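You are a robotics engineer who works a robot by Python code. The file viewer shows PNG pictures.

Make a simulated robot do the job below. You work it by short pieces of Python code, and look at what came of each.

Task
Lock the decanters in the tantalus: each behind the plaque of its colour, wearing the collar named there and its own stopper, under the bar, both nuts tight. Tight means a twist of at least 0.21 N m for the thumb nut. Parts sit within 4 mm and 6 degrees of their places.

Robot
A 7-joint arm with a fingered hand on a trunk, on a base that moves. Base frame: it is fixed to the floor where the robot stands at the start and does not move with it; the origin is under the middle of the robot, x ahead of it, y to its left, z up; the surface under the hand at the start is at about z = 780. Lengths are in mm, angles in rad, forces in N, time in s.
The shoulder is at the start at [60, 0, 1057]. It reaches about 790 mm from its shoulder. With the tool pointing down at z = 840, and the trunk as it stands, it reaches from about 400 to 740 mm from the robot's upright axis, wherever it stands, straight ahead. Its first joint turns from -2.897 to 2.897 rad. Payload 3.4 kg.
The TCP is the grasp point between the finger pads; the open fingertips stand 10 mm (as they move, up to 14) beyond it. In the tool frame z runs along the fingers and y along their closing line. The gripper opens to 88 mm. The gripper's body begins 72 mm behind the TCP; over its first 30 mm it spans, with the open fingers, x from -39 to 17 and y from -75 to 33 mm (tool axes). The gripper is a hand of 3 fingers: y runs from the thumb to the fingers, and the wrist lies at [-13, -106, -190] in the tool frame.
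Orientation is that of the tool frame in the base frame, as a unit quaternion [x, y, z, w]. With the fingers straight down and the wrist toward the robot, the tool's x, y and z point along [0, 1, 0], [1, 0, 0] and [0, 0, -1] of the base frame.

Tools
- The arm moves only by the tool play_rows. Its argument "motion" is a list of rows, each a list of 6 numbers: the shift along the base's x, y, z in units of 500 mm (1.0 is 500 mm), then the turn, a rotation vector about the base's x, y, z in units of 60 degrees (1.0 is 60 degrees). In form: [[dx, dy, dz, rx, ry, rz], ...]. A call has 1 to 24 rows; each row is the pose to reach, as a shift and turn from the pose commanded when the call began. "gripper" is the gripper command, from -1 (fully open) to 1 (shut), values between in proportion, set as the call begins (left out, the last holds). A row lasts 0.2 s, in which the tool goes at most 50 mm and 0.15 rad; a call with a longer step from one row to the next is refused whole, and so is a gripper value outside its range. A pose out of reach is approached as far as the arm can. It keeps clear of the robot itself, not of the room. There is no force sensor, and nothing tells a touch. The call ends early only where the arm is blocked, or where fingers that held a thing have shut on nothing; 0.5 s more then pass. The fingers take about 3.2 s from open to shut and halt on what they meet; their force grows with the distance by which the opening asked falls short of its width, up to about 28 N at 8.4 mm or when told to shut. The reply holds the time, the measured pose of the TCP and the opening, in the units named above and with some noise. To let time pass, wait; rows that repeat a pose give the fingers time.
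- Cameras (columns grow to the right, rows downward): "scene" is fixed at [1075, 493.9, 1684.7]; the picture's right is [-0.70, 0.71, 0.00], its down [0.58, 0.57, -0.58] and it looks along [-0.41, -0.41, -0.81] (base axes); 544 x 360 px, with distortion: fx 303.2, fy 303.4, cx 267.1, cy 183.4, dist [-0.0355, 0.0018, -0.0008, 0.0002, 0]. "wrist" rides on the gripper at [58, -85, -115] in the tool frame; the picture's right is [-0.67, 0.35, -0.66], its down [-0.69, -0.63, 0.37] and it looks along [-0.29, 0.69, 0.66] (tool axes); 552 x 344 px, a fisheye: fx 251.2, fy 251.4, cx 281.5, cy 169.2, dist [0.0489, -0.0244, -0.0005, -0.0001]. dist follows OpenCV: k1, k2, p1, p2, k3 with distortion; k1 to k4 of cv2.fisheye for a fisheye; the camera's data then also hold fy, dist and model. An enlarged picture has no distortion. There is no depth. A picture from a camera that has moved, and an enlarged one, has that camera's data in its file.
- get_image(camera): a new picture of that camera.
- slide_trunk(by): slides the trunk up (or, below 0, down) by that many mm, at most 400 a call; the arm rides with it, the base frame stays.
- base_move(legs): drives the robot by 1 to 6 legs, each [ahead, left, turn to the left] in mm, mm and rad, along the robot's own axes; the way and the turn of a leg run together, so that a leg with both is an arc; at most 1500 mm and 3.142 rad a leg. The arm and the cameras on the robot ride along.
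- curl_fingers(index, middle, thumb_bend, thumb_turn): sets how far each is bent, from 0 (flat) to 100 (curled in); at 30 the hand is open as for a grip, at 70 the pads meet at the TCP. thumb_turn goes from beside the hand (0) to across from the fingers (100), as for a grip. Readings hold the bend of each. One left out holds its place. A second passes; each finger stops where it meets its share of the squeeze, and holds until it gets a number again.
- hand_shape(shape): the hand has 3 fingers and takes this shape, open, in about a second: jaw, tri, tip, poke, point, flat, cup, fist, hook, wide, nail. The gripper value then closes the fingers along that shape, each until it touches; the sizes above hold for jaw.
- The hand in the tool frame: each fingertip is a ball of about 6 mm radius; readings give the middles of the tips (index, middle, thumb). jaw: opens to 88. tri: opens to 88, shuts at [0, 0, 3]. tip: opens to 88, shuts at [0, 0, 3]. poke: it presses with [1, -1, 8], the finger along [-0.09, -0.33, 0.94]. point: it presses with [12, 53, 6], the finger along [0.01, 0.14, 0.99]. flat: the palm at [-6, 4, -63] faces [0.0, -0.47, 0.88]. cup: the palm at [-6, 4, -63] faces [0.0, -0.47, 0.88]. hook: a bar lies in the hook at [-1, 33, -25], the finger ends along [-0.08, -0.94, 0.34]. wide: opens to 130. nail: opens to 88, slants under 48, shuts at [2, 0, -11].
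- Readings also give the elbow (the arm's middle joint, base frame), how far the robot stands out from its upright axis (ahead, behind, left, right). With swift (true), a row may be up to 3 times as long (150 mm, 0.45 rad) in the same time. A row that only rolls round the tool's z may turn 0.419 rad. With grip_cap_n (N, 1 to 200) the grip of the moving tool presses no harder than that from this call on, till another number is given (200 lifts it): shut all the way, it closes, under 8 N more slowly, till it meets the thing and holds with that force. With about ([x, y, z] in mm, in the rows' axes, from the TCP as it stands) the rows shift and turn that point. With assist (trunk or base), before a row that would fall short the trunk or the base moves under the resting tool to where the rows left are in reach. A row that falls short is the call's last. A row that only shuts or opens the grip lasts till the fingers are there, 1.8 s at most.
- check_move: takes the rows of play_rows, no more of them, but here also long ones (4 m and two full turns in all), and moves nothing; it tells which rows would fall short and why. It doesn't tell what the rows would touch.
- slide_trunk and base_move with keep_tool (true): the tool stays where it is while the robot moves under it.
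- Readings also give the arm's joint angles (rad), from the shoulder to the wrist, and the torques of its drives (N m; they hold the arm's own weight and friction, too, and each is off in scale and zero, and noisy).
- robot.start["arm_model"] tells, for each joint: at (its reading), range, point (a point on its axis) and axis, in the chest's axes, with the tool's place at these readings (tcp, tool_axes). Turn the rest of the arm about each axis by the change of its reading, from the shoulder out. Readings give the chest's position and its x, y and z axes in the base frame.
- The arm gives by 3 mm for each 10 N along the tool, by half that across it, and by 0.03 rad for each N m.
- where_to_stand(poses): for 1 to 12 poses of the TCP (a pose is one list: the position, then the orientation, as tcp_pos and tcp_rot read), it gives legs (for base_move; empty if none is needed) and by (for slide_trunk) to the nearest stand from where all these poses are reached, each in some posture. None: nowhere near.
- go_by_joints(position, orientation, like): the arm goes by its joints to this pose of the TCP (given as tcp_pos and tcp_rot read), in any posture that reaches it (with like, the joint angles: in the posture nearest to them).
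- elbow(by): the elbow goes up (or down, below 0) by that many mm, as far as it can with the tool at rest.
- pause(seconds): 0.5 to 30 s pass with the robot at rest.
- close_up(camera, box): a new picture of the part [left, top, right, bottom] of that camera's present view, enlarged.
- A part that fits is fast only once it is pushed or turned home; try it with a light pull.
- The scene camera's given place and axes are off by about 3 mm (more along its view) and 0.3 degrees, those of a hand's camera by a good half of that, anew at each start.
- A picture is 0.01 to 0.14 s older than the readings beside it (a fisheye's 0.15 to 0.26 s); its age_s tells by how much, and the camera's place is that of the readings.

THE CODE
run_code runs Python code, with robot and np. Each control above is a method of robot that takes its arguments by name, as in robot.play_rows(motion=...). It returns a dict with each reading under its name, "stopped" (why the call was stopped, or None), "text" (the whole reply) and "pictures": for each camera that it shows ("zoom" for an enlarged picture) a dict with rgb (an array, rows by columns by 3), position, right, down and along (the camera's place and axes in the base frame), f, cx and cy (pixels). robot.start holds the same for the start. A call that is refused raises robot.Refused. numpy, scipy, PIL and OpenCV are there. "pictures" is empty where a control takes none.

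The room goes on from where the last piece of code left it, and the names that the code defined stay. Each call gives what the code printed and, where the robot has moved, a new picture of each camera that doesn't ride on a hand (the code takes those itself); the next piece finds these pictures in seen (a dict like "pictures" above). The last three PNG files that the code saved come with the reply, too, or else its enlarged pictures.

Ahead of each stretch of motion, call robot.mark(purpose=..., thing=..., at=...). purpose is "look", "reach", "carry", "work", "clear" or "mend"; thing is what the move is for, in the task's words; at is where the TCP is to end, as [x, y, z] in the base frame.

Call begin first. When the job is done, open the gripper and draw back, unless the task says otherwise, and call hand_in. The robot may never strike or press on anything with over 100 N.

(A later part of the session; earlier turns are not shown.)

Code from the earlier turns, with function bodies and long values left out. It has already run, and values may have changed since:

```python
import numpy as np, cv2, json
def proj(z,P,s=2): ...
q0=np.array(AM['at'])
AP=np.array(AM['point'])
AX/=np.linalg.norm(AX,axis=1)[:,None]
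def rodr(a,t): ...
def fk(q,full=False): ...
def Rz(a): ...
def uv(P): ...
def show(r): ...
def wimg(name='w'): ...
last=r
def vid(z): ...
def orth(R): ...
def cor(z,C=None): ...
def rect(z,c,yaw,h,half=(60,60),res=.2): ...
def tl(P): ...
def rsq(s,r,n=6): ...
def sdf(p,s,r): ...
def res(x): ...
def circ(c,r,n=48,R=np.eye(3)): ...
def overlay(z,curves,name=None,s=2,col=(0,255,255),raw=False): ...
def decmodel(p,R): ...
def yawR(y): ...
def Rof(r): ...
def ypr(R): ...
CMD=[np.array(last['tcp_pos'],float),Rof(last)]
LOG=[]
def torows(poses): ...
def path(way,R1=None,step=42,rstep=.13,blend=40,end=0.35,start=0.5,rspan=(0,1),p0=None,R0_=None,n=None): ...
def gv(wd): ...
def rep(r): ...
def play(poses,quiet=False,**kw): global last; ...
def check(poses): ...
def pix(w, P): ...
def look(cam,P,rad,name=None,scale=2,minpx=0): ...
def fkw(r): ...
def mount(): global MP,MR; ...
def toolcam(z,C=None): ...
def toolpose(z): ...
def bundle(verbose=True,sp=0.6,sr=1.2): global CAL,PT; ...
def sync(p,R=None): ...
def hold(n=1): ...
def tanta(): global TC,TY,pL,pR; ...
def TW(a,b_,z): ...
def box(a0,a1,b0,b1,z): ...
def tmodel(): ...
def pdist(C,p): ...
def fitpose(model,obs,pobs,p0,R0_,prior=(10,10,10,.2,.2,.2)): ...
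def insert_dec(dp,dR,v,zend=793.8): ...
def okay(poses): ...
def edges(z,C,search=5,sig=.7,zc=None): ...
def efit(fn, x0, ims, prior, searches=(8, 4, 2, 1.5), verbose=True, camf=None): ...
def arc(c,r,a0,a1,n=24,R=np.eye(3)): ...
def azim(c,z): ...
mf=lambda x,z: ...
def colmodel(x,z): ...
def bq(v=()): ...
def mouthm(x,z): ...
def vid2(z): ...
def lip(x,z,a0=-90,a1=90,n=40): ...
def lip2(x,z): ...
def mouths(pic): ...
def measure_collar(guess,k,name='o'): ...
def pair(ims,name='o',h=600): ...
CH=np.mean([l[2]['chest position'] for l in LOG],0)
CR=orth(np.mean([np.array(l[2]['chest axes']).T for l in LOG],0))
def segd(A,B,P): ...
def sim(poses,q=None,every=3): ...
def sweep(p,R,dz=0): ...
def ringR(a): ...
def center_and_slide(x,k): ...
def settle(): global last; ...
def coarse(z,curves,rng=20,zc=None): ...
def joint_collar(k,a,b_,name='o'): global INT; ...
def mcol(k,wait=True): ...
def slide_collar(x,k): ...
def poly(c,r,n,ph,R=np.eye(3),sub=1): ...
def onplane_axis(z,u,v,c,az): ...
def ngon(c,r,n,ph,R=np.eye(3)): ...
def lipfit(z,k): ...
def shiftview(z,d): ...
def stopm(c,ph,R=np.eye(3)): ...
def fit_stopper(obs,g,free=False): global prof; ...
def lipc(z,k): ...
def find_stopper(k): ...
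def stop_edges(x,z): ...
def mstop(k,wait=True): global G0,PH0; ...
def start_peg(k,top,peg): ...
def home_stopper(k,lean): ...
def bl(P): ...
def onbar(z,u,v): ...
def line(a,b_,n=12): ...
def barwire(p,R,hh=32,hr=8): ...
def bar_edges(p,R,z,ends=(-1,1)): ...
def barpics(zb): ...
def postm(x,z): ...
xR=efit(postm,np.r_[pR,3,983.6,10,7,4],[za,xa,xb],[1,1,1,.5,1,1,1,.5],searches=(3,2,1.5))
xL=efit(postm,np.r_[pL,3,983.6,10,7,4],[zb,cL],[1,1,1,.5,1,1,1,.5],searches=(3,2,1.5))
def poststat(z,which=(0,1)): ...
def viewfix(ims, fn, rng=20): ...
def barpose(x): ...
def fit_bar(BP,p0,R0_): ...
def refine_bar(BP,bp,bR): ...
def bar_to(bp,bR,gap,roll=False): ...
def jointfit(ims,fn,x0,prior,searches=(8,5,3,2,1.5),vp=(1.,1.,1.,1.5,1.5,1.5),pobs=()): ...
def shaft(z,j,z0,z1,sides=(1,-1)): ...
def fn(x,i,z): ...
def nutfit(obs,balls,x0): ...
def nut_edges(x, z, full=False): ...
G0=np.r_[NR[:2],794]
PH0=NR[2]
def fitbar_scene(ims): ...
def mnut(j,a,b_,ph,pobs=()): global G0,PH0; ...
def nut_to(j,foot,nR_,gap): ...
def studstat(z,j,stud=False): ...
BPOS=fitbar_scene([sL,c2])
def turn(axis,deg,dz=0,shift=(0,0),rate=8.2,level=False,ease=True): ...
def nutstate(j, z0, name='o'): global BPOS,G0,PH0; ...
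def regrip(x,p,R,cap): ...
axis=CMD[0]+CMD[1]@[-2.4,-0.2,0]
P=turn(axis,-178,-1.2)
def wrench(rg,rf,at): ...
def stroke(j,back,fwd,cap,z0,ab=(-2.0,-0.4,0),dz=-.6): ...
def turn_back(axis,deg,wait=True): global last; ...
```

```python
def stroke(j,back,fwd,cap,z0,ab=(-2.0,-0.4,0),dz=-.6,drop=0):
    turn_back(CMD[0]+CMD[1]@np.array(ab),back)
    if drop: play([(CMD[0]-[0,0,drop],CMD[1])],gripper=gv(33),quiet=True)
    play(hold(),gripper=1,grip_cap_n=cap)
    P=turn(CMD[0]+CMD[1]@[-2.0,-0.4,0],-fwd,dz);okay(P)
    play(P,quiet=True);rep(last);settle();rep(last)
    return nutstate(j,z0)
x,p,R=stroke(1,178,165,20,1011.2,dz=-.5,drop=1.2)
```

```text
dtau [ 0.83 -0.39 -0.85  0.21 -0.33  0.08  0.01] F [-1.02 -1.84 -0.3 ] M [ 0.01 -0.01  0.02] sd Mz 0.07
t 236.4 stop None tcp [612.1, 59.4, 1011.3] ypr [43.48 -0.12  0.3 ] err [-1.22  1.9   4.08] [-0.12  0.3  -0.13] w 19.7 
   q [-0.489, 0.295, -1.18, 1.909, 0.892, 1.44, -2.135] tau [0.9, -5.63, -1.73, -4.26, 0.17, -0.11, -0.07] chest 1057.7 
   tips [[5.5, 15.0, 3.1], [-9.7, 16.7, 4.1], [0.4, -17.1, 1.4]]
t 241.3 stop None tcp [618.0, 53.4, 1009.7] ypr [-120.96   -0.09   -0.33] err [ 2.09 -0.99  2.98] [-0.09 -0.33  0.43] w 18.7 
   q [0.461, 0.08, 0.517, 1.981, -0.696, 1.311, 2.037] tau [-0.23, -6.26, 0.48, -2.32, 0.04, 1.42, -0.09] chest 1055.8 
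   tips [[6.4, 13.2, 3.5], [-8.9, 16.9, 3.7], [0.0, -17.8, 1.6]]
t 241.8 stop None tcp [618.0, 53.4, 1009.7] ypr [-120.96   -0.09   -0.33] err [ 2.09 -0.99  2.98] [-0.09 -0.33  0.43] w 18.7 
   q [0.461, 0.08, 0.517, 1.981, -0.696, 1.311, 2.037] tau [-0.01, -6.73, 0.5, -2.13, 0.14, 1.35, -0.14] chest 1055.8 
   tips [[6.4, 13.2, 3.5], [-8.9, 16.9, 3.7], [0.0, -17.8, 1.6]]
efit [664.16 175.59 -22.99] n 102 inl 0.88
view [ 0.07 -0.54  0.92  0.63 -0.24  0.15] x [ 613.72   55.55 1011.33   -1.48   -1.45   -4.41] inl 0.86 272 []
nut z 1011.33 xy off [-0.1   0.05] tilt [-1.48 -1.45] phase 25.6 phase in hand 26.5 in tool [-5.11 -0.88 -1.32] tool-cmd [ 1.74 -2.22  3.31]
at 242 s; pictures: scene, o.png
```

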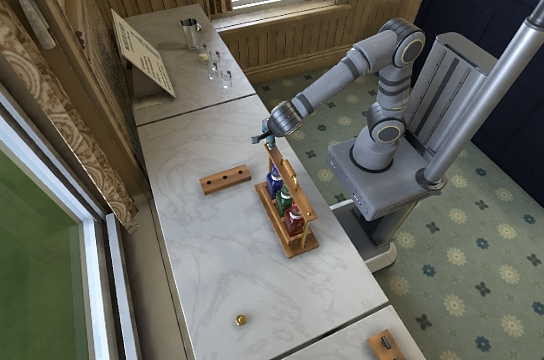

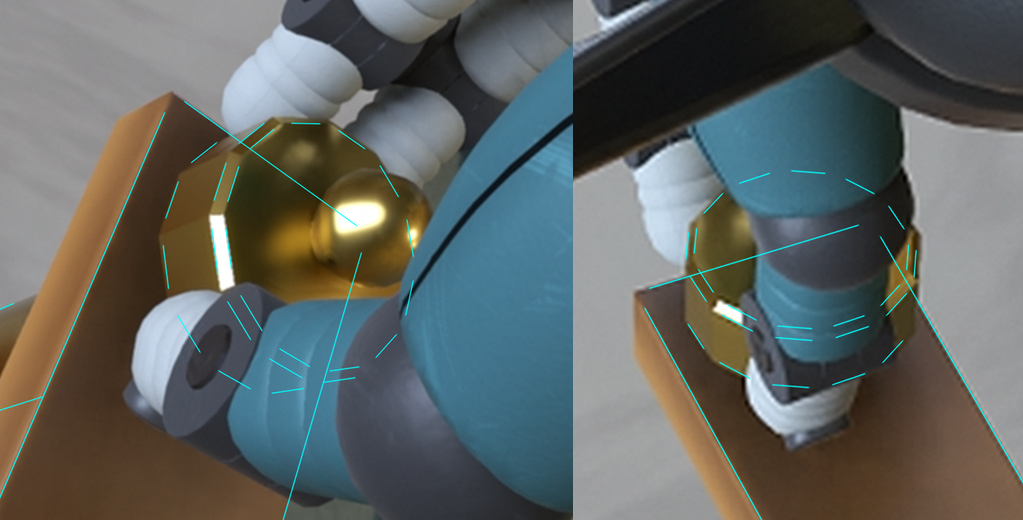

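```python
free=[l[2] for l in LOG if l[2]['width']>30 and abs(ypr(Rof(l[2]))[0]+120)<5]
for f in free: print(f['time'],f['joint angles'],f['joint torques']);wrench(last,f,np.r_[xR[:2],1007])
q=np.array(last['joint angles']);_,_,ps,ax=fk(q,True);ps=ps@CR.T+CH;ax=ax@CR.T
print(np.round(np.c_[np.cross(ax,(np.r_[xR[:2],1007]-ps)),ax],2))
print(last['text'])
```

```text
220.3 [0.351, 0.054, 0.396, 1.997, -0.682, 1.288, 1.993] [0.26, -6.47, 0.28, -4.04, -0.52, 0.09, 0.02]
   dtau [-0.27 -0.26  0.22  1.91  0.66  1.26 -0.16] F [-5.03  4.5   1.18] M [-0.02  0.   -0.05] sd Mz 0.07
[[-216.49 -275.47    0.08   -0.      0.     -1.  ]
 [ -32.85   37.84 -343.94    0.76    0.65   -0.  ]
 [ 218.72  277.17    5.26    0.05   -0.06    1.  ]
 [-281.82  111.96 -279.48    0.33    0.94    0.04]
 [  10.14  184.91  -93.7     0.84   -0.28   -0.46]
 [-215.24   22.16   40.5    -0.01    0.84   -0.54]
 [  23.46  -22.12    5.31   -0.31   -0.52   -0.8 ]]
time: 241.8
tcp_pos: [618.0, 53.4, 1009.7]
tcp_rot: [0.964, -0.267, 0.003, 0.0]
width: 18.7
shape: jaw
bend: [64.0, 60.0, 59.0, 100.0]
fingertips: [[6.4, 13.2, 3.5], [-8.9, 16.9, 3.7], [0.0, -17.8, 1.6]]
joint angles: [0.461, 0.08, 0.517, 1.981, -0.696, 1.311, 2.037]
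joint torques: [-0.01, -6.73, 0.5, -2.13, 0.14, 1.35, -0.14]
elbow: [383.7, 244.7, 1313.0]
trunk travel left (down, up): [-530.0, 60.0]
robot x, y, heading: [284.1, 291.7, -0.402]
stands out: [494.0, 278.0, 263.0, 276.0]
chest position: [282.8, 295.5, 1055.8]
chest axes: [[0.9224, -0.3861, -0.0005], [0.3861, 0.9224, -0.0003], [0.0006, 0.0001, 1.0]]
at 242 s; pictures: none, as the robot has not moved
```

```python
rg=last;play(hold(),gripper=gv(40));wrench(rg,last,np.r_[xR[:2],1007])
def roll(axis,deg):
    global last
    P=turn(axis,deg,0,rate=16);okay(P)
    ab=np.r_[axis[:2],CMD[0][2]]-CMD[0]
    T=np.unwrap([np.radians(ypr(R)[0]-ypr(CMD[1])[0]) for _,R in [CMD]+P])[1:]
    r=robot.play_rows(motion=[[0,0,0,0,0,float(t/(np.pi/3))] for t in T],about=ab.tolist());last=r
    if r['stopped']: print(r['text']);raise RuntimeError('stopped')
    sync(*P[-1])
roll(CMD[0]+CMD[1]@[-2.4,-.4,0],103);settle();rep(last)
x,p,R=nutstate(1,1011.2)
```

```text
t 243.4 stop None tcp [615.5, 54.4, 1011.1] ypr [-121.21    0.11   -0.03] err [-0.41  0.01  4.38] [ 0.11 -0.03  0.18] w 40.8 
   q [0.461, 0.079, 0.517, 1.986, -0.693, 1.314, 2.037] tau [-0.22, -6.61, 0.75, -3.95, -0.44, 0.19, 0.06] chest 1057.0 
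   tips [[5.7, 25.9, 3.7], [-10.3, 26.4, 3.1], [-0.7, -26.4, 2.7]]
   dtau [ 0.21 -0.12 -0.25  1.82  0.58  1.16 -0.2 ] F [-5.1   3.45  0.24] M [ 0.01 -0.01  0.  ] sd Mz 0.07
t 246.3 stop None tcp [614.6, 58.5, 1011.3] ypr [-18.14   0.03   0.16] err [-0.6   0.37  4.58] [0.03 0.16 0.25] w 40.8 
   q [-0.23, -0.305, -0.602, 2.313, 0.227, 0.513, -0.644] tau [-0.16, -3.4, 1.47, -4.32, 0.1, -0.29, 0.07] chest 1057.0 
   tips [[5.7, 25.9, 3.7], [-9.1, 25.9, 3.0], [-0.7, -26.4, 2.7]]
efit [664.66 175.43 -22.96] n 101 inl 0.83
view [ 0.1   1.11  2.19  0.87 -0.55  0.1 ] x [ 613.59   55.71 1011.26    0.66    1.04   -6.35] inl 0.72 324 []
nut z 1011.26 xy off [-0.23  0.2 ] tilt [0.66 1.04] phase 23.7 phase in hand 11.8 in tool [-1.94 -0.91 -2.46] tool-cmd [-0.15 -0.85  2.08]
at 246 s; pictures: scene, o.png
```

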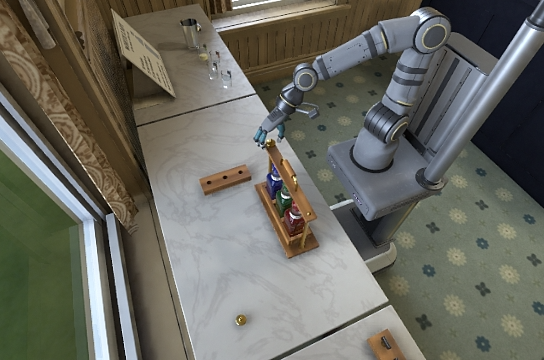

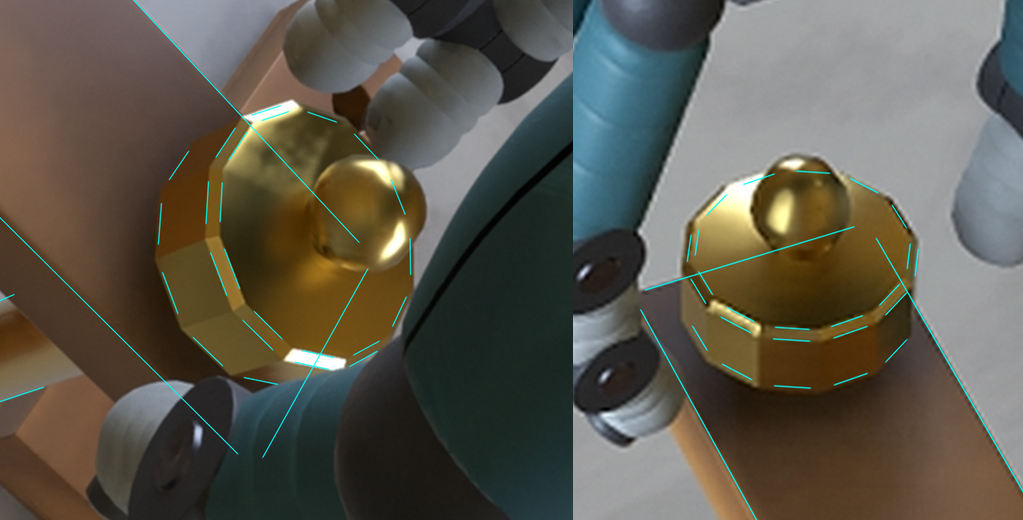

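```python
WT=np.array([-1.2,-0.7,-1.4])
d=(x[:3]-R@WT)-p;sync(p)
play([(CMD[0]+d,CMD[1])],gripper=gv(33),quiet=True);rf=last
play(hold(),gripper=1,grip_cap_n=200);r0=last;wrench(r0,rf,np.r_[xR[:2],1007])
axis=CMD[0]+CMD[1]@WT
play(turn(axis,-8,0,rate=4));ra=last;settle();wrench(ra,rf,np.r_[xR[:2],1007]);wrench(last,rf,np.r_[xR[:2],1007])
x,p,R=nutstate(1,1011.2)
```

```text
t 248.2 stop None tcp [612.2, 58.0, 1010.4] ypr [-18.3   0.    0. ] err [-2.43  1.36  0.54] [0.   0.   0.09] w 20.8 
   q [-0.225, -0.312, -0.6, 2.314, 0.222, 0.517, -0.642] tau [-0.35, -3.62, 1.88, -4.83, 0.22, -0.42, 0.11] chest 1057.0 
   tips [[6.2, 17.8, 2.8], [-9.7, 18.5, 3.5], [0.1, -15.7, 2.0]]
   dtau [-0.18 -0.23  0.43 -0.53  0.1  -0.18  0.04] F [ 1.02 -0.01  0.74] M [-0.01  0.01 -0.02] sd Mz 0.08
t 249.2 stop None tcp [612.8, 58.4, 1010.5] ypr [-25.99   0.12  -0.19] err [-1.94  1.92  0.64] [ 0.12 -0.19  0.4 ] w 20.6 
   q [-0.105, -0.318, -0.449, 2.342, 0.113, 0.469, -0.394] tau [0.11, -3.65, 1.46, -4.97, 0.06, -0.66, 0.11] chest 1057.0 
   tips [[5.8, 16.9, 2.9], [-9.7, 18.5, 3.5], [-1.1, -15.9, 2.2]]
   dtau [ 0.28 -0.26  0.01 -0.67 -0.06 -0.42  0.04] F [ 0.98 -1.53  0.33] M [-0.01  0.01 -0.07] sd Mz 0.08
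   dtau [-0.08 -0.46 -0.23 -0.8   0.01 -0.28  0.01] F [ 0.34 -0.73  1.31] M [ 0.   -0.   -0.01] sd Mz 0.08
efit [664.68 175.45 -22.97] n 97 inl 0.86
view [ 0.27  0.62 -0.02  1.52 -0.7   0.73] x [ 614.1    55.72 1011.      0.64   -1.9    19.02] inl 0.84 292 []
nut z 1011.0 xy off [0.28 0.21] tilt [ 0.64 -1.9 ] phase 19.0 phase in hand 14.9 in tool [-2.15  1.78 -0.27] tool-cmd [-1.31  1.95  0.87]
at 250 s; pictures: scene, o.png
```

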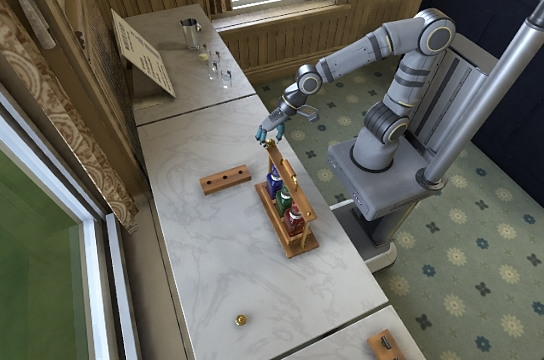

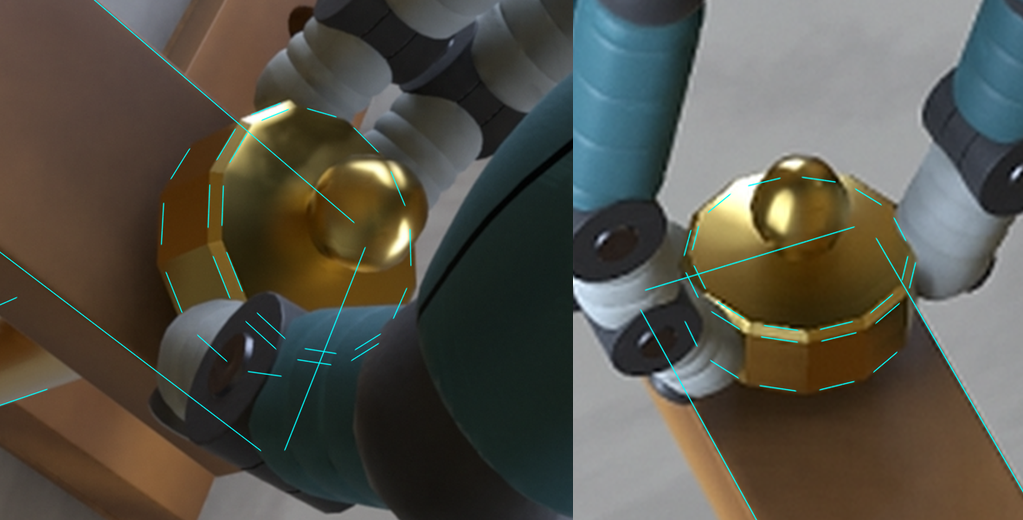

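```python
def tstep(j,deg,rf,z0=1011.1):
    axis=CMD[0]+CMD[1]@AXT
    play(turn(axis,-deg,-deg/360*1.25,rate=6),quiet=True);ra=last;settle();rep(last)
    at=np.r_[(xL,xR)[j][:2],1007];wrench(ra,rf,at);wrench(last,rf,at)
    return nutstate(j,z0)
# gravity model from all free readings, so that torques can be compared between postures
def gfeat(q):
    R=np.eye(3);t=np.zeros(3);Rs=[];ts=[]
    for i in range(7):
        Ri=rodr(AX[i],q[i]-q0[i]);t=t+R@(AP[i]-Ri@AP[i]);R=R@Ri;Rs.append(R);ts.append(t)
    _,_,ps,ax=fk(q,True);Y=np.zeros((7,28));g=np.array([0,0,9.81])
    for i in range(7):
        for k in range(i,7):
            Y[i,4*k]=ax[i]@np.cross((ps[k]-ps[i])/1000,g)
            for c in range(3): Y[i,4*k+1+c]=ax[i]@np.cross(Rs[k][:,c]*.1,g)
    return Y
def gfit():
    global GW
    F=[l[2] for l in LOG if l[2]['width']>34];Y=np.array([gfeat(np.array(f['joint angles'])) for f in F]);T=np.array([f['joint torques'] for f in F]);GW=[]
    for i in range(7):
        A=np.c_[Y[:,i],np.ones(len(F))];w=np.linalg.solve(A.T@A+.01*np.eye(29),A.T@T[:,i]);GW.append(w);print(i+1,np.std(A@w-T[:,i]).round(3),end='; ')
    print(len(F))
def gfree(r): Y=gfeat(np.array(r['joint angles']));return {'joint torques':np.array([np.r_[Y[i],1]@GW[i] for i in range(7)])}
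gfit()
def tstep(j,deg,z0=1011.1):
    axis=CMD[0]+CMD[1]@AXT
    play(turn(axis,-deg,-deg/360*1.25,rate=6),quiet=True);ra=last;settle();rep(last)
    at=np.r_[(xL,xR)[j][:2],1007];wrench(ra,gfree(ra),at);wrench(last,gfree(last),at)
    return nutstate(j,z0)
AXT=np.array([-2.0,1.3,0])
x,p,R=tstep(1,20)
```

```text
1 0.234; 2 0.238; 3 0.141; 4 0.14; 5 0.041; 6 0.037; 7 0.027; 36
t 251.8 stop None tcp [614.2, 58.1, 1011.3] ypr [-46.21  -0.02  -0.26] err [-1.37  1.67  1.51] [-0.02 -0.26  0.18] w 19.0 
   q [0.236, -0.312, -0.017, 2.368, -0.222, 0.454, 0.323] tau [0.0, -4.2, 0.23, -5.08, -0.15, -0.75, 0.07] chest 1057.0 
   tips [[4.9, 17.8, 2.2], [-10.5, 16.7, 3.0], [0.8, -16.8, 2.6]]
   dtau [ 0.11 -0.29 -0.03 -0.63 -0.03 -0.39  0.01] F [ 1.34 -1.24  0.33] M [ 0.   -0.    0.02] sd Mz 0.08
   dtau [ 0.24 -0.01 -0.28 -0.73 -0.08 -0.36  0.01] F [ 1.2  -1.81  0.05] M [ 0. -0. -0.] sd Mz 0.08
efit [664.65 175.41 -22.97] n 100 inl 0.91
view [-0.2   0.66  1.19  0.34 -0.43  0.12] x [ 614.13   55.38 1010.63    0.72   -2.4    24.61] inl 0.86 276 []
nut z 1010.63 xy off [ 0.31 -0.12] tilt [ 0.72 -2.4 ] phase 24.6 phase in hand 10.6 in tool [-1.76  0.82 -0.81] tool-cmd [-0.74  0.76  0.03]
at 252 s; pictures: scene, o.png
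```

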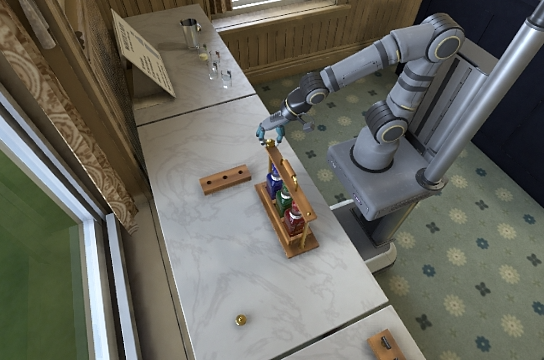

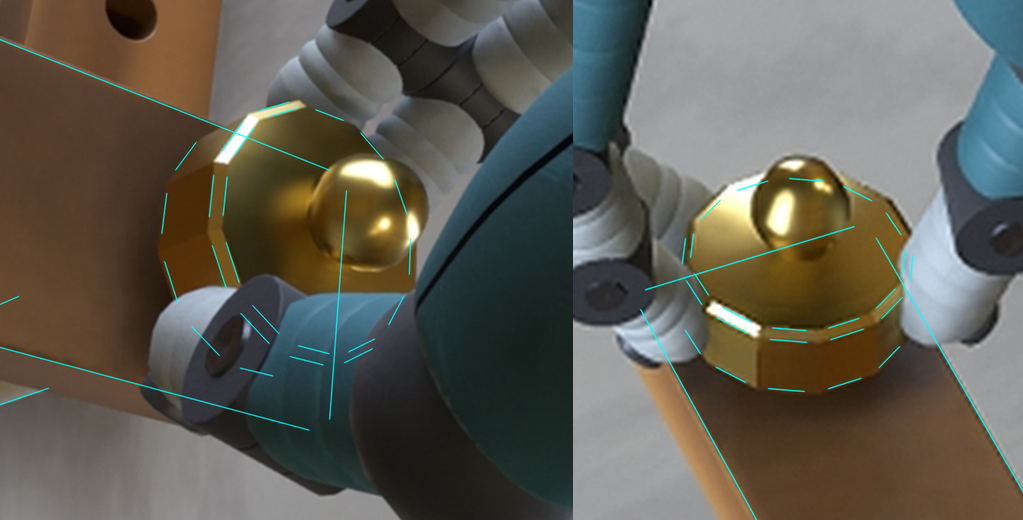

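```python
AXT=np.array([-1.8,0.8,0])
x,p,R=tstep(1,40)
```

```text
t 254.5 stop None tcp [614.6, 57.4, 1011.1] ypr [-86.45   0.24  -0.22] err [-1.96  1.88  1.45] [ 0.24 -0.22 -0.06] w 18.6 
   q [0.543, -0.187, 0.494, 2.232, -0.641, 0.846, 1.45] tau [0.58, -4.69, -0.63, -4.52, -0.72, -0.04, 0.07] chest 1057.0 
   tips [[7.7, 16.2, 2.9], [-10.1, 16.0, 3.7], [-0.4, -16.2, 2.6]]
   dtau [ 0.51 -0.57 -0.73 -0.08 -0.32  0.01 -0.05] F [-0.47 -1.88  0.42] M [ 0.01 -0.01  0.07] sd Mz 0.07
   dtau [ 0.82 -0.14 -0.67 -0.29 -0.34  0.02  0.01] F [-0.17 -2.4   0.11] M [ 0. -0.  0.] sd Mz 0.07
efit [664.66 175.47 -22.98] n 100 inl 0.85
view [-1.4   0.36  0.29 -0.46 -0.74  0.64] x [ 614.12   56.23 1009.78   -1.34   -1.17   18.39] inl 0.72 255 []
nut z 1009.78 xy off [0.3  0.72] tilt [-1.34 -1.17] phase 18.4 phase in hand 14.9 in tool [-1.55  1.27 -0.51] tool-cmd [-0.98  2.07 -0.37]
at 254 s; pictures: scene, o.png
```

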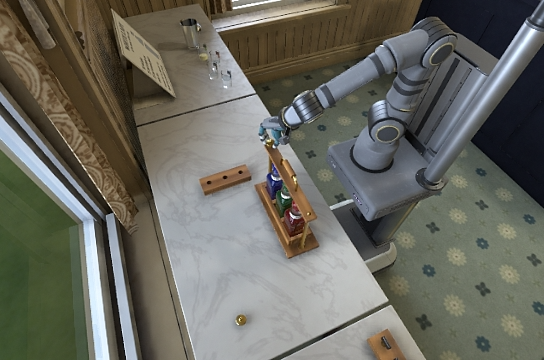

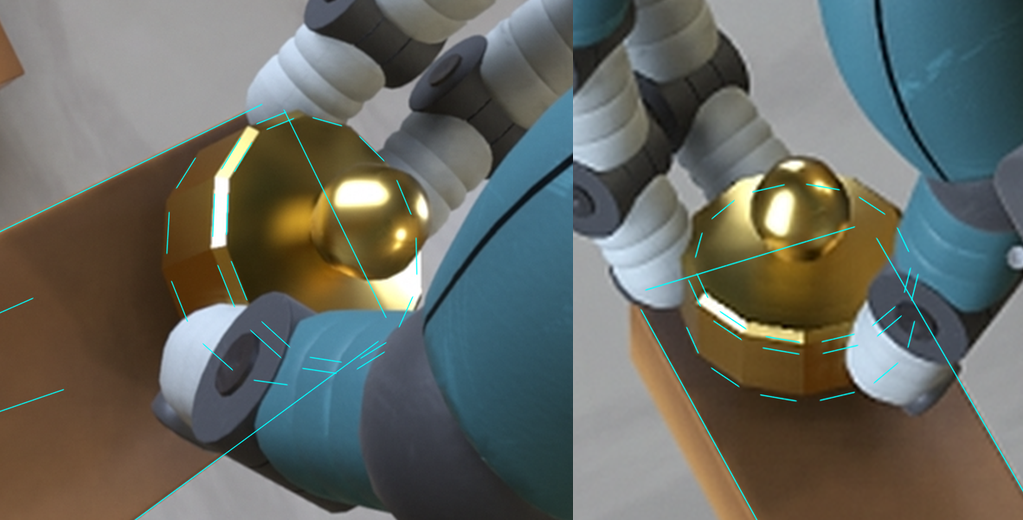

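```python
AXT=np.array([-1.6,1.0,0])
x,p,R=tstep(1,55)
```

```text
t 257.7 stop None tcp [616.4, 56.1, 1010.3] ypr [-141.18    0.     -0.26] err [-0.41  2.3   0.84] [ 0.   -0.26  0.21] w 17.9 
   q [0.478, 0.225, 0.548, 1.827, -0.642, 1.534, 2.313] tau [1.21, -8.22, -0.55, -3.84, -1.3, 0.46, 0.21] chest 1055.5 
   tips [[5.7, 16.4, 3.2], [-9.2, 16.3, 3.4], [0.6, -16.3, 2.6]]
   dtau [ 0.99  0.18 -1.3  -0.74 -0.82 -0.1   0.16] F [-0.05 -4.13  0.16] M [ 0.    0.01 -0.05] sd Mz 0.07
   dtau [ 1.45 -0.38 -1.7  -0.02 -0.89  0.18  0.15] F [-1.65 -4.33  0.15] M [-0.   -0.   -0.05] sd Mz 0.07
efit [664.68 175.4  -22.97] n 103 inl 0.84
view [-0.71 -0.14  0.29  0.15 -0.16 -0.02] x [ 613.45   55.31 1010.42    0.22    1.22   18.63] inl 0.8 283 []
nut z 1010.42 xy off [-0.37 -0.19] tilt [0.22 1.22] phase 18.6 phase in hand 9.9 in tool [-2.12  1.65 -0.11] tool-cmd [-0.74  0.89  0.86]
at 258 s; pictures: scene, o.png
```

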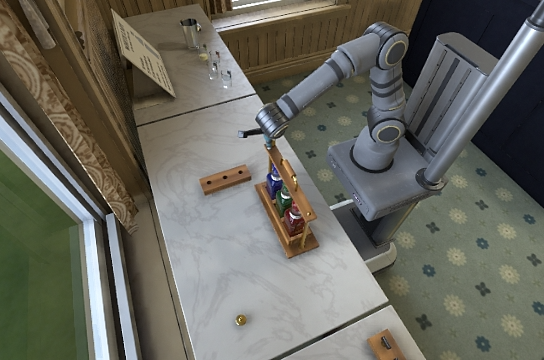

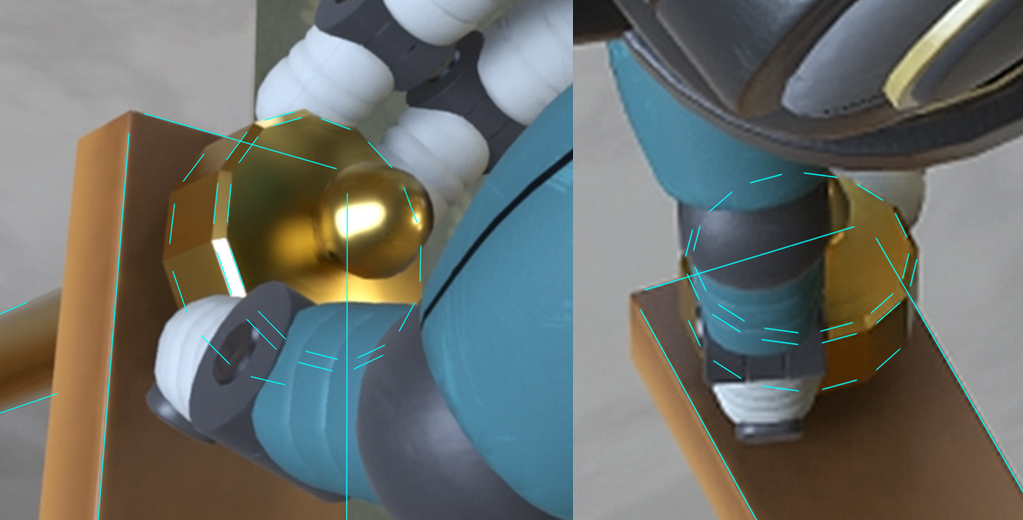

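```python
rg=last;play(hold(),gripper=gv(40));wrench(rg,last,np.r_[xR[:2],1007])
roll(CMD[0]+CMD[1]@[-2.3,.6,0],142);settle();rep(last)
x,p,R=nutstate(1,1010.6)
NB=[look('scene',xR[:3]+[0,0,8],55)]
```

```text
t 258.9 stop None tcp [615.0, 54.2, 1011.0] ypr [-141.18    0.06   -0.41] err [-1.81  0.4   1.54] [ 0.06 -0.41  0.21] w 40.2 
   q [0.478, 0.225, 0.546, 1.826, -0.644, 1.532, 2.309] tau [-0.19, -7.98, 1.25, -3.81, -0.37, 0.26, 0.06] chest 1056.7 
   tips [[5.6, 25.9, 3.5], [-10.1, 26.3, 3.4], [0.3, -27.7, 1.5]]
   dtau [ 1.4  -0.24 -1.8  -0.03 -0.93  0.2   0.15] F [-1.76 -4.5   0.08] M [-0.01  0.   -0.04] sd Mz 0.07
t 261.9 stop None tcp [614.4, 58.9, 1009.3] ypr [ 0.81 -0.    0.32] err [ 0.12  1.39 -0.16] [-0.    0.32  0.2 ] w 40.0 
   q [-0.422, -0.236, -0.873, 2.217, 0.473, 0.71, -1.192] tau [0.05, -3.14, 1.64, -4.11, 0.2, -0.1, 0.11] chest 1056.7 
   tips [[5.6, 25.9, 3.5], [-10.1, 26.3, 3.4], [0.3, -27.4, 2.0]]
efit [664.66 175.4  -22.98] n 94 inl 0.88
view [-0.67  0.54  1.61  0.83 -0.22 -0.05] x [ 613.48   55.97 1011.03    0.68    1.3    18.83] inl 0.77 323 []
nut z 1011.03 xy off [-0.33  0.47] tilt [0.68 1.3 ] phase 18.8 phase in hand 17.9 in tool [-2.39 -0.75 -2.02] tool-cmd [-0.09  0.86 -0.45]
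at 262 s; pictures: scene, o.png
```

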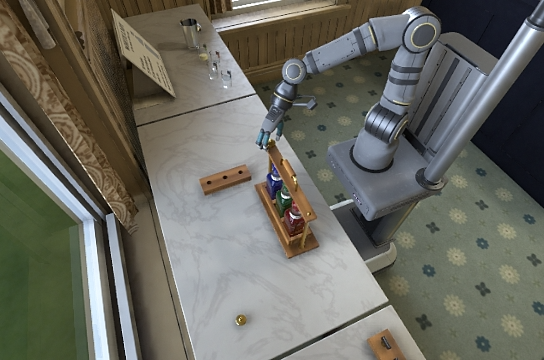

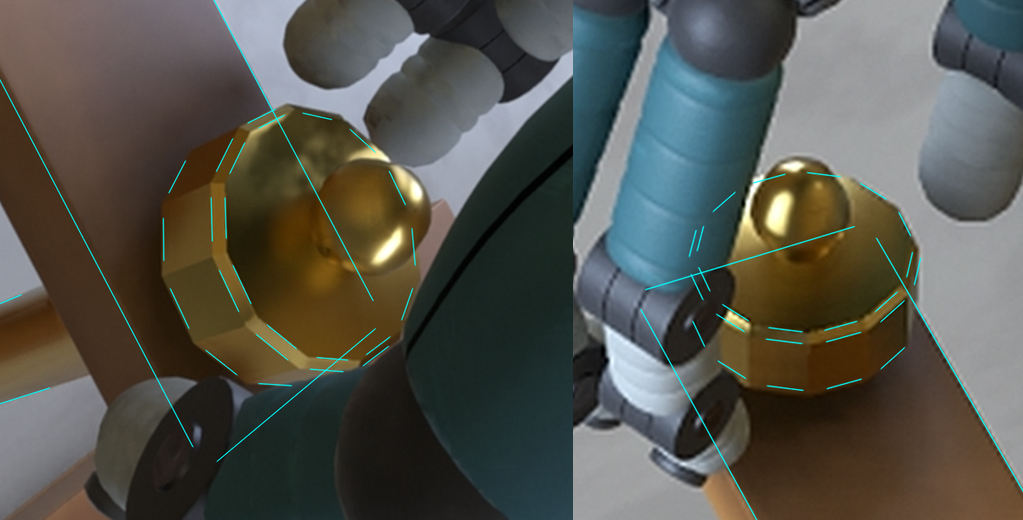

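```python
play([(CMD[0]+CMD[1]@[-.5,0,-.5],CMD[1])],gripper=gv(33),quiet=True)
play(hold(),gripper=1,grip_cap_n=200)
AXT=np.array([-1.9,0.,0])
x,p,R=tstep(1,45,1010.8)
```

```text
t 263.9 stop None tcp [614.9, 60.1, 1010.3] ypr [0.89 0.16 0.33] err [0.61 3.09 0.34] [0.16 0.32 0.28] w 19.3 
   q [-0.421, -0.239, -0.873, 2.217, 0.471, 0.714, -1.192] tau [0.72, -2.89, 0.45, -5.27, -0.04, -0.55, -0.02] chest 1056.7 
   tips [[0.6, 16.8, 3.4], [-10.4, 16.9, 2.1], [1.0, -17.0, 2.3]]
t 266.7 stop None tcp [617.2, 61.8, 1010.5] ypr [-43.84   0.09  -0.21] err [1.56 5.33 0.7 ] [ 0.09 -0.21  0.55] w 17.3 
   q [0.216, -0.309, -0.038, 2.365, -0.178, 0.447, 0.251] tau [3.02, -5.27, -2.62, -5.91, -1.12, -0.45, -0.07] chest 1057.8 
   tips [[4.8, 14.1, 3.3], [-10.4, 16.9, 2.1], [2.2, -15.1, 2.0]]
   dtau [ 3.57 -0.85 -2.8  -1.77 -1.07 -0.03 -0.08] F [-5.38 -7.43  3.5 ] M [-0.01  0.02 -0.24] sd Mz 0.08
   dtau [ 3.26 -1.05 -3.16 -1.56 -1.06 -0.05 -0.13] F [-5.44 -7.45  3.39] M [ 0.    0.   -0.18] sd Mz 0.08
efit [664.7  175.32 -23.01] n 98 inl 0.86
view [ 2.67  0.44  0.85 -1.32  1.17 -0.98] x [ 612.64   54.87 1012.12    1.08   -2.77   12.58] inl 0.76 230 []
nut z 1012.12 xy off [-1.18 -0.64] tilt [ 1.08 -2.77] phase 12.6 phase in hand 26.5 in tool [-5.88 -0.08 -0.53] tool-cmd [1.14 2.58 1.8 ]
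at 267 s; pictures: scene, o.png
```

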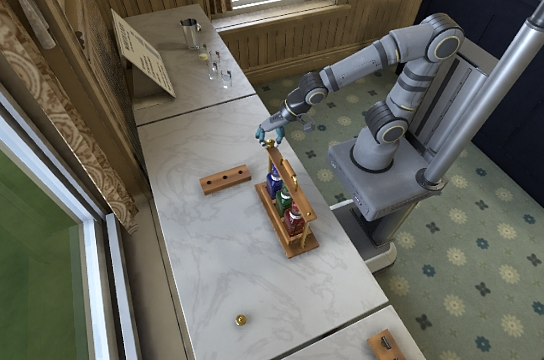

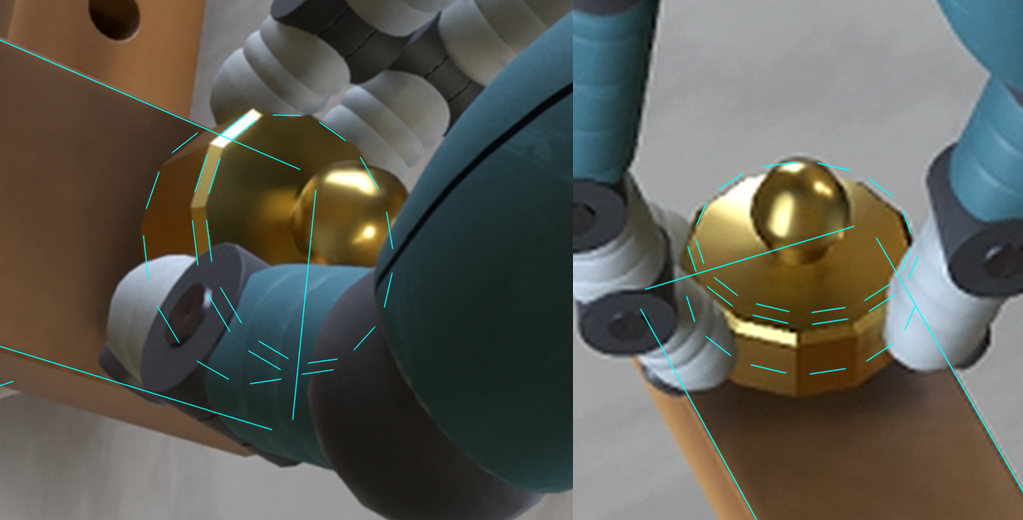

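```python
NB.append(look('scene',xR[:3]+[0,0,8],55))
rg=last;play(hold(),gripper=gv(36));wrench(rg,last,np.r_[xR[:2],1007])
roll(CMD[0]+CMD[1]@[-1.9,0,0],18);settle();rep(last)
x,p,R=nutstate(1,1010.8)
NB.append(look('scene',xR[:3]+[0,0,8],55))
```

```text
t 268.2 stop None tcp [615.9, 56.7, 1012.3] ypr [-44.31   0.     0.  ] err [0.26 0.23 2.5 ] [ 0.   -0.    0.08] w 36.5 
   q [0.22, -0.309, -0.042, 2.363, -0.182, 0.452, 0.25] tau [-0.26, -4.11, 0.62, -4.4, -0.05, -0.36, 0.05] chest 1057.4 
   tips [[4.2, 24.4, 2.5], [-9.0, 23.9, 2.9], [-0.1, -25.0, 3.5]]
   dtau [ 3.28 -1.16 -3.24 -1.51 -1.07 -0.09 -0.12] F [-5.34 -7.65  3.33] M [-0.    0.   -0.19] sd Mz 0.08
t 269.8 stop None tcp [614.4, 58.3, 1011.8] ypr [-26.15  -0.1   -0.06] err [-0.75  1.48  2.  ] [-0.1  -0.06  0.24] w 36.0 
   q [-0.08, -0.311, -0.424, 2.339, 0.127, 0.469, -0.403] tau [-0.05, -3.76, 1.34, -4.38, 0.05, -0.32, 0.1] chest 1057.4 
   tips [[4.2, 24.4, 2.5], [-9.0, 23.9, 2.9], [-0.1, -25.0, 3.5]]
efit [664.66 175.35 -23.  ] n 98 inl 0.88
view [-0.18 -0.86  2.42  1.06 -0.63  0.86] x [ 613.8    55.65 1010.88    0.03    0.06   13.16] inl 0.8 323 []
nut z 1010.88 xy off [-0.02  0.14] tilt [0.03 0.06] phase 13.2 phase in hand 9.2 in tool [-1.19 -0.88 -1.62] tool-cmd [-0.04 -0.49 -0.54]
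at 270 s; pictures: scene, o.png
```

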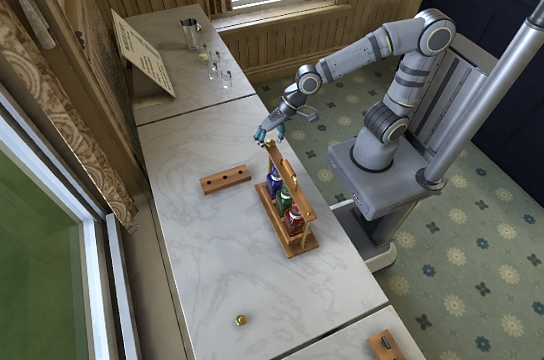

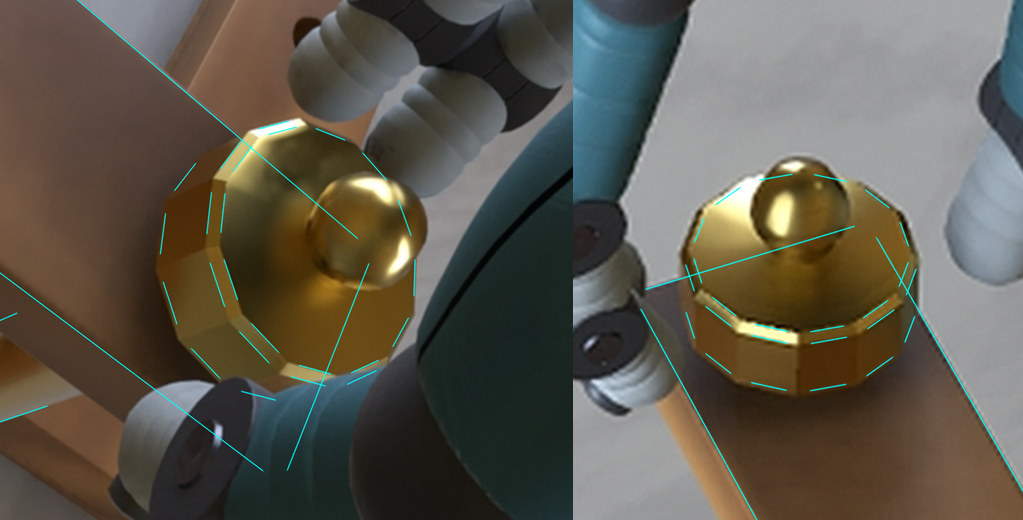

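```python
def nutphase(j,z,z0,ph):
    global G0,PH0
    X=(xL,xR)[j];G0=np.r_[X[:2],z0];best=None
    for PH0 in ph+np.array([0,-7.5,7.5,15]):
        f=lambda y,zz:nut_edges(np.r_[X[:2],y[0],0,0,y[1]],zz)
        y=efit(f,[z0,PH0],[z],[.5,10],searches=(2,1.5,1.2),verbose=False);zc=cor(z)
        sc=sum(np.exp(-((((proj(zc,C,1)-E)*n).sum(1))[ok]/.5)**2).sum() for C in f(y,zc) for E,n,ok in [edges(z,C,1.5)])
        if best is None or sc>best[0]: best=(sc,y)
    print('scene: z %.2f phase %.1f score %.0f'%(best[1][0],best[1][1]%30,best[0]));return best[1]
for z in NB: nutphase(1,z,1010.9,15)
play(hold(),gripper=1,grip_cap_n=200);wrench(last,gfree(last),np.r_[xR[:2],1007])
AXT=np.array([-1.2,-.5,0])
x,p,R=tstep(1,10,1010.8)
NB.append(look('scene',xR[:3]+[0,0,8],55));nutphase(1,NB[-1],1010.9,15);
```

```text
scene: z 1010.84 phase 20.1 score 49
scene: z 1010.74 phase 10.6 score 44
scene: z 1010.83 phase 11.3 score 51
t 271.4 stop None tcp [615.6, 58.8, 1010.7] ypr [-25.99  -0.04  -0.16] err [0.45 1.98 0.9 ] [-0.04 -0.16  0.4 ] w 19.8 
   q [-0.08, -0.311, -0.422, 2.34, 0.129, 0.468, -0.403] tau [0.93, -3.66, -0.52, -5.25, -0.26, -0.47, 0.02] chest 1057.4 
   tips [[1.6, 15.6, 3.2], [-10.4, 17.0, 2.8], [0.3, -16.6, 2.5]]
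   dtau [ 1.17  0.08 -1.66 -0.98 -0.33 -0.11 -0.04] F [-3.   -2.33  1.66] M [ 0.03 -0.   -0.09] sd Mz 0.08
t 272.9 stop None tcp [614.9, 61.0, 1011.9] ypr [-35.59  -0.2   -0.1 ] err [-0.39  4.37  2.13] [-0.2 -0.1  0.8] w 19.8 
   q [0.082, -0.312, -0.215, 2.363, -0.03, 0.438, -0.061] tau [2.13, -4.12, -1.41, -4.76, -0.67, -0.36, 0.01] chest 1056.3 
   tips [[1.6, 15.6, 3.2], [-9.0, 17.0, 2.0], [-4.2, -17.1, 2.1]]
   dtau [ 2.26  0.33 -2.25 -0.46 -0.63  0.09 -0.08] F [-4.28 -4.35  0.44] M [ 0.02  0.   -0.15] sd Mz 0.08
   dtau [ 2.37 -0.06 -2.23 -0.44 -0.67  0.04 -0.05] F [-4.55 -4.48  0.9 ] M [ 0.    0.   -0.19] sd Mz 0.08
efit [664.74 175.35 -23.03] n 97 inl 0.88
view [ 0.15  0.11  2.44 -0.03 -0.13 -0.36] x [ 614.07   55.55 1010.34    1.34   -2.38   12.73] inl 0.82 304 []
nut z 1010.34 xy off [0.25 0.04] tilt [ 1.34 -2.38] phase 12.7 phase in hand 18.2 in tool [-4.79 -0.16 -0.46] tool-cmd [1.69 2.72 0.12]
scene: z 1010.78 phase 11.3 score 49
at 273 s; pictures: scene, o.png
```

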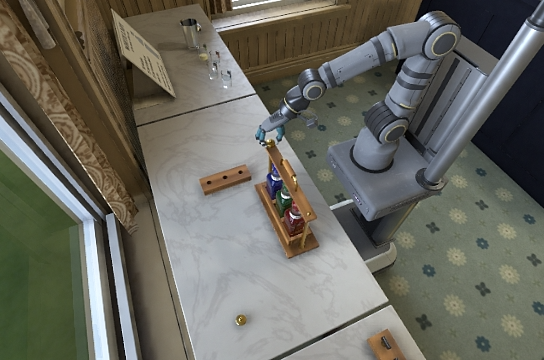

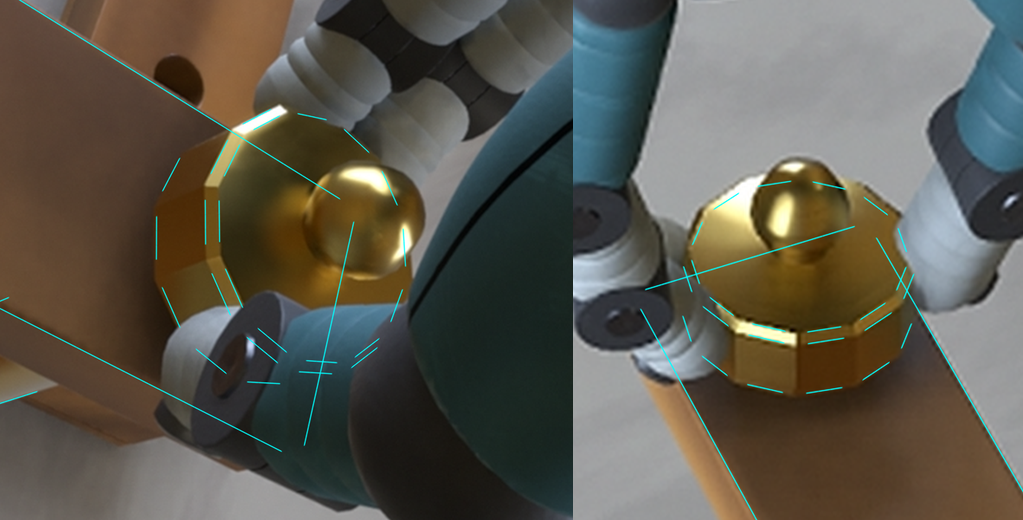

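```python
def tstep2(j,deg,z0=1010.8):
    x,p,R=tstep(j,deg,z0);NB.append(look('scene',(xL,xR)[j][:3]+[0,0,8],55));nutphase(j,NB[-1],z0,15);return x,p,R
x,p,R=tstep2(1,12)
```

```text
t 274.5 stop None tcp [617.7, 60.0, 1011.1] ypr [-47.65  -0.07  -0.15] err [2.3  3.61 1.37] [-0.07 -0.15  0.74] w 19.0 
   q [0.276, -0.312, 0.035, 2.367, -0.232, 0.459, 0.367] tau [2.35, -4.8, -2.26, -4.47, -0.79, 0.31, 0.04] chest 1056.5 
   tips [[3.9, 14.8, 3.4], [-9.8, 16.4, 3.2], [-3.0, -16.3, 1.8]]
   dtau [ 3.22 -1.   -2.51  0.12 -0.84  0.76  0.01] F [-7.27 -4.21  2.7 ] M [-0.02  0.01 -0.33] sd Mz 0.08
   dtau [ 2.59 -0.6  -2.68 -0.12 -0.71  0.7  -0.02] F [-6.53 -3.78  2.41] M [ 0.01 -0.   -0.27] sd Mz 0.08
efit [664.78 175.35 -23.05] n 103 inl 0.87
view [-0.54  0.57  1.41 -0.04  0.16 -0.13] x [ 613.97   55.38 1010.75   -0.1    -0.46    3.94] inl 0.76 287 []
nut z 1010.75 xy off [ 0.15 -0.12] tilt [-0.1  -0.46] phase 3.9 phase in hand 21.4 in tool [-4.34  0.14 -0.33] tool-cmd [1.67 2.03 0.7 ]
scene: z 1010.74 phase 4.7 score 45
at 275 s; pictures: scene, o.png
```

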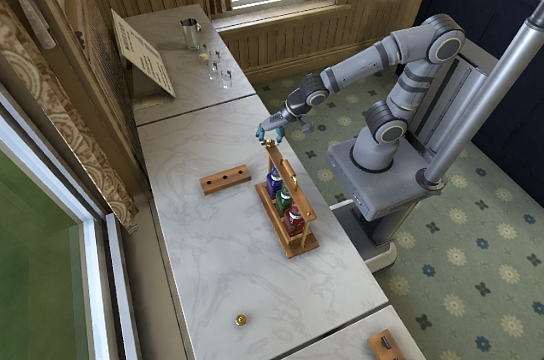

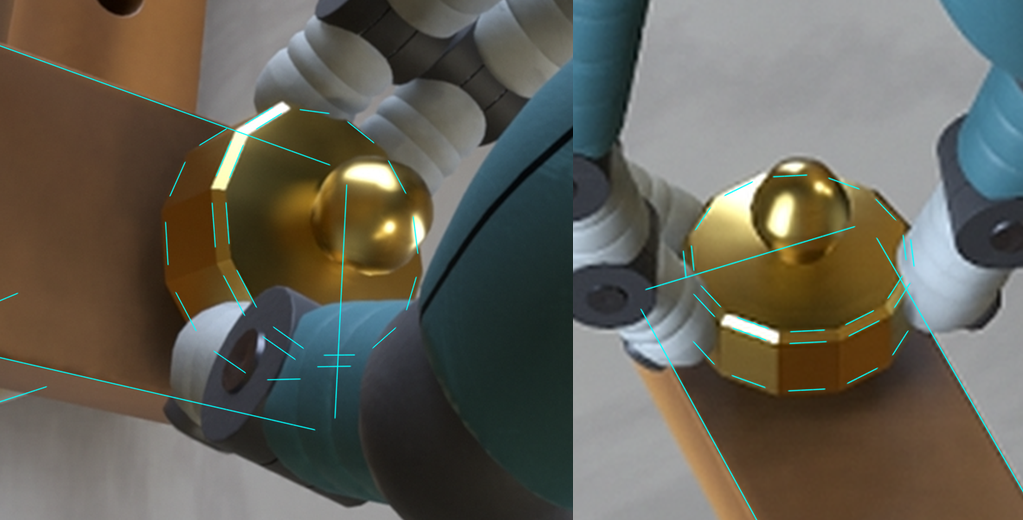

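```python
x,p,R=tstep2(1,12)
```

```text
STOPPED time: 276.5
tcp_pos: [616.1, 53.3, 1011.6]
tcp_rot: [0.966, 0.259, 0.0, 0.001]
width: 4.4
shape: jaw
bend: [73.0, 71.0, 77.0, 96.0]
fingertips: [[5.0, 1.1, -0.4], [-8.4, 4.3, 2.9], [12.7, 8.6, -5.9]]
joint angles: [0.435, -0.288, 0.25, 2.335, -0.419, 0.539, 0.777]
joint torques: [-0.95, -3.91, 0.87, -2.42, 0.28, 0.64, 0.01]
elbow: [316.4, 310.1, 1314.6]
joints allow a turn about the tool's z of: [2.443, -3.142]
trunk travel left (down, up): [-530.0, 60.0]
robot x, y, heading: [284.1, 291.7, -0.402]
stands out: [437.0, 278.0, 263.0, 276.0]
chest position: [282.8, 295.3, 1056.5]
chest axes: [[0.9224, -0.3861, -0.0003], [0.3861, 0.9224, 0.0001], [0.0003, -0.0002, 1.0]]
stopped in row 3: the held thing left the tool; the commanded pose is now the measured one
Traceback (most recent call last):
  File "code107", line 2, in <module>
    x,p,R=tstep2(1,12)
          ~~~~~~^^^^^^
  File "code106", line 3, in tstep2
    x,p,R=tstep(j,deg,z0);NB.append(look('scene',(xL,xR)[j][:3]+[0,0,8],55));nutphase(j,NB[-1],z0,15);return x,p,R
          ~~~~~^^^^^^^^^^
  File "code99", line 28, in tstep
    play(turn(axis,-deg,-deg/360*1.25,rate=6),quiet=True);ra=last;settle();rep(last)
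    ~~~~^^^^^^^^^^^^^^^^^^^^^^^^^^^^^^^^^^^^^^^^^^^^^^^^^
  File "code16", line 45, in play
    print('STOPPED',r['text']);CMD[0]=np.array(r['tcp_pos'],float);CMD[1]=Rof(r);raise RuntimeError('stopped')
                                                                                 ^^^^^^^^^^^^^^^^^^^^^^^^^^^^^
RuntimeError: stopped
at 277 s; pictures: scene
```

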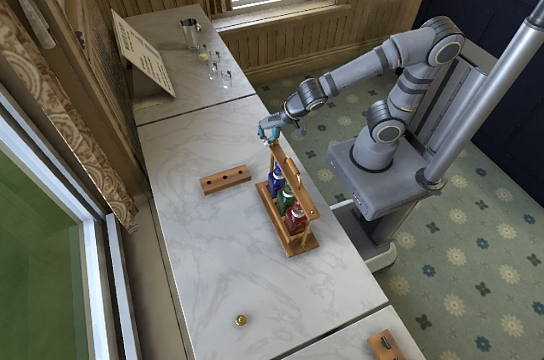

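```python
m1=look('wrist',xR[:3]+[0,0,4],70,'m1');m2=look('scene',xR[:3]+[0,0,8],70);m3=look('scene',TW(0,0,920),190)
overlay(m2,bar_edges(*BPOS,None)+[circ(np.r_[xR[:2],1010.8],14.3)],'m2');overlay(m3,bar_edges(*BPOS,None)+[box(-54,54,-149,149,792.7)],'m3');
```

```text
at 277 s; pictures: m1.png, m2.png, m3.png
```

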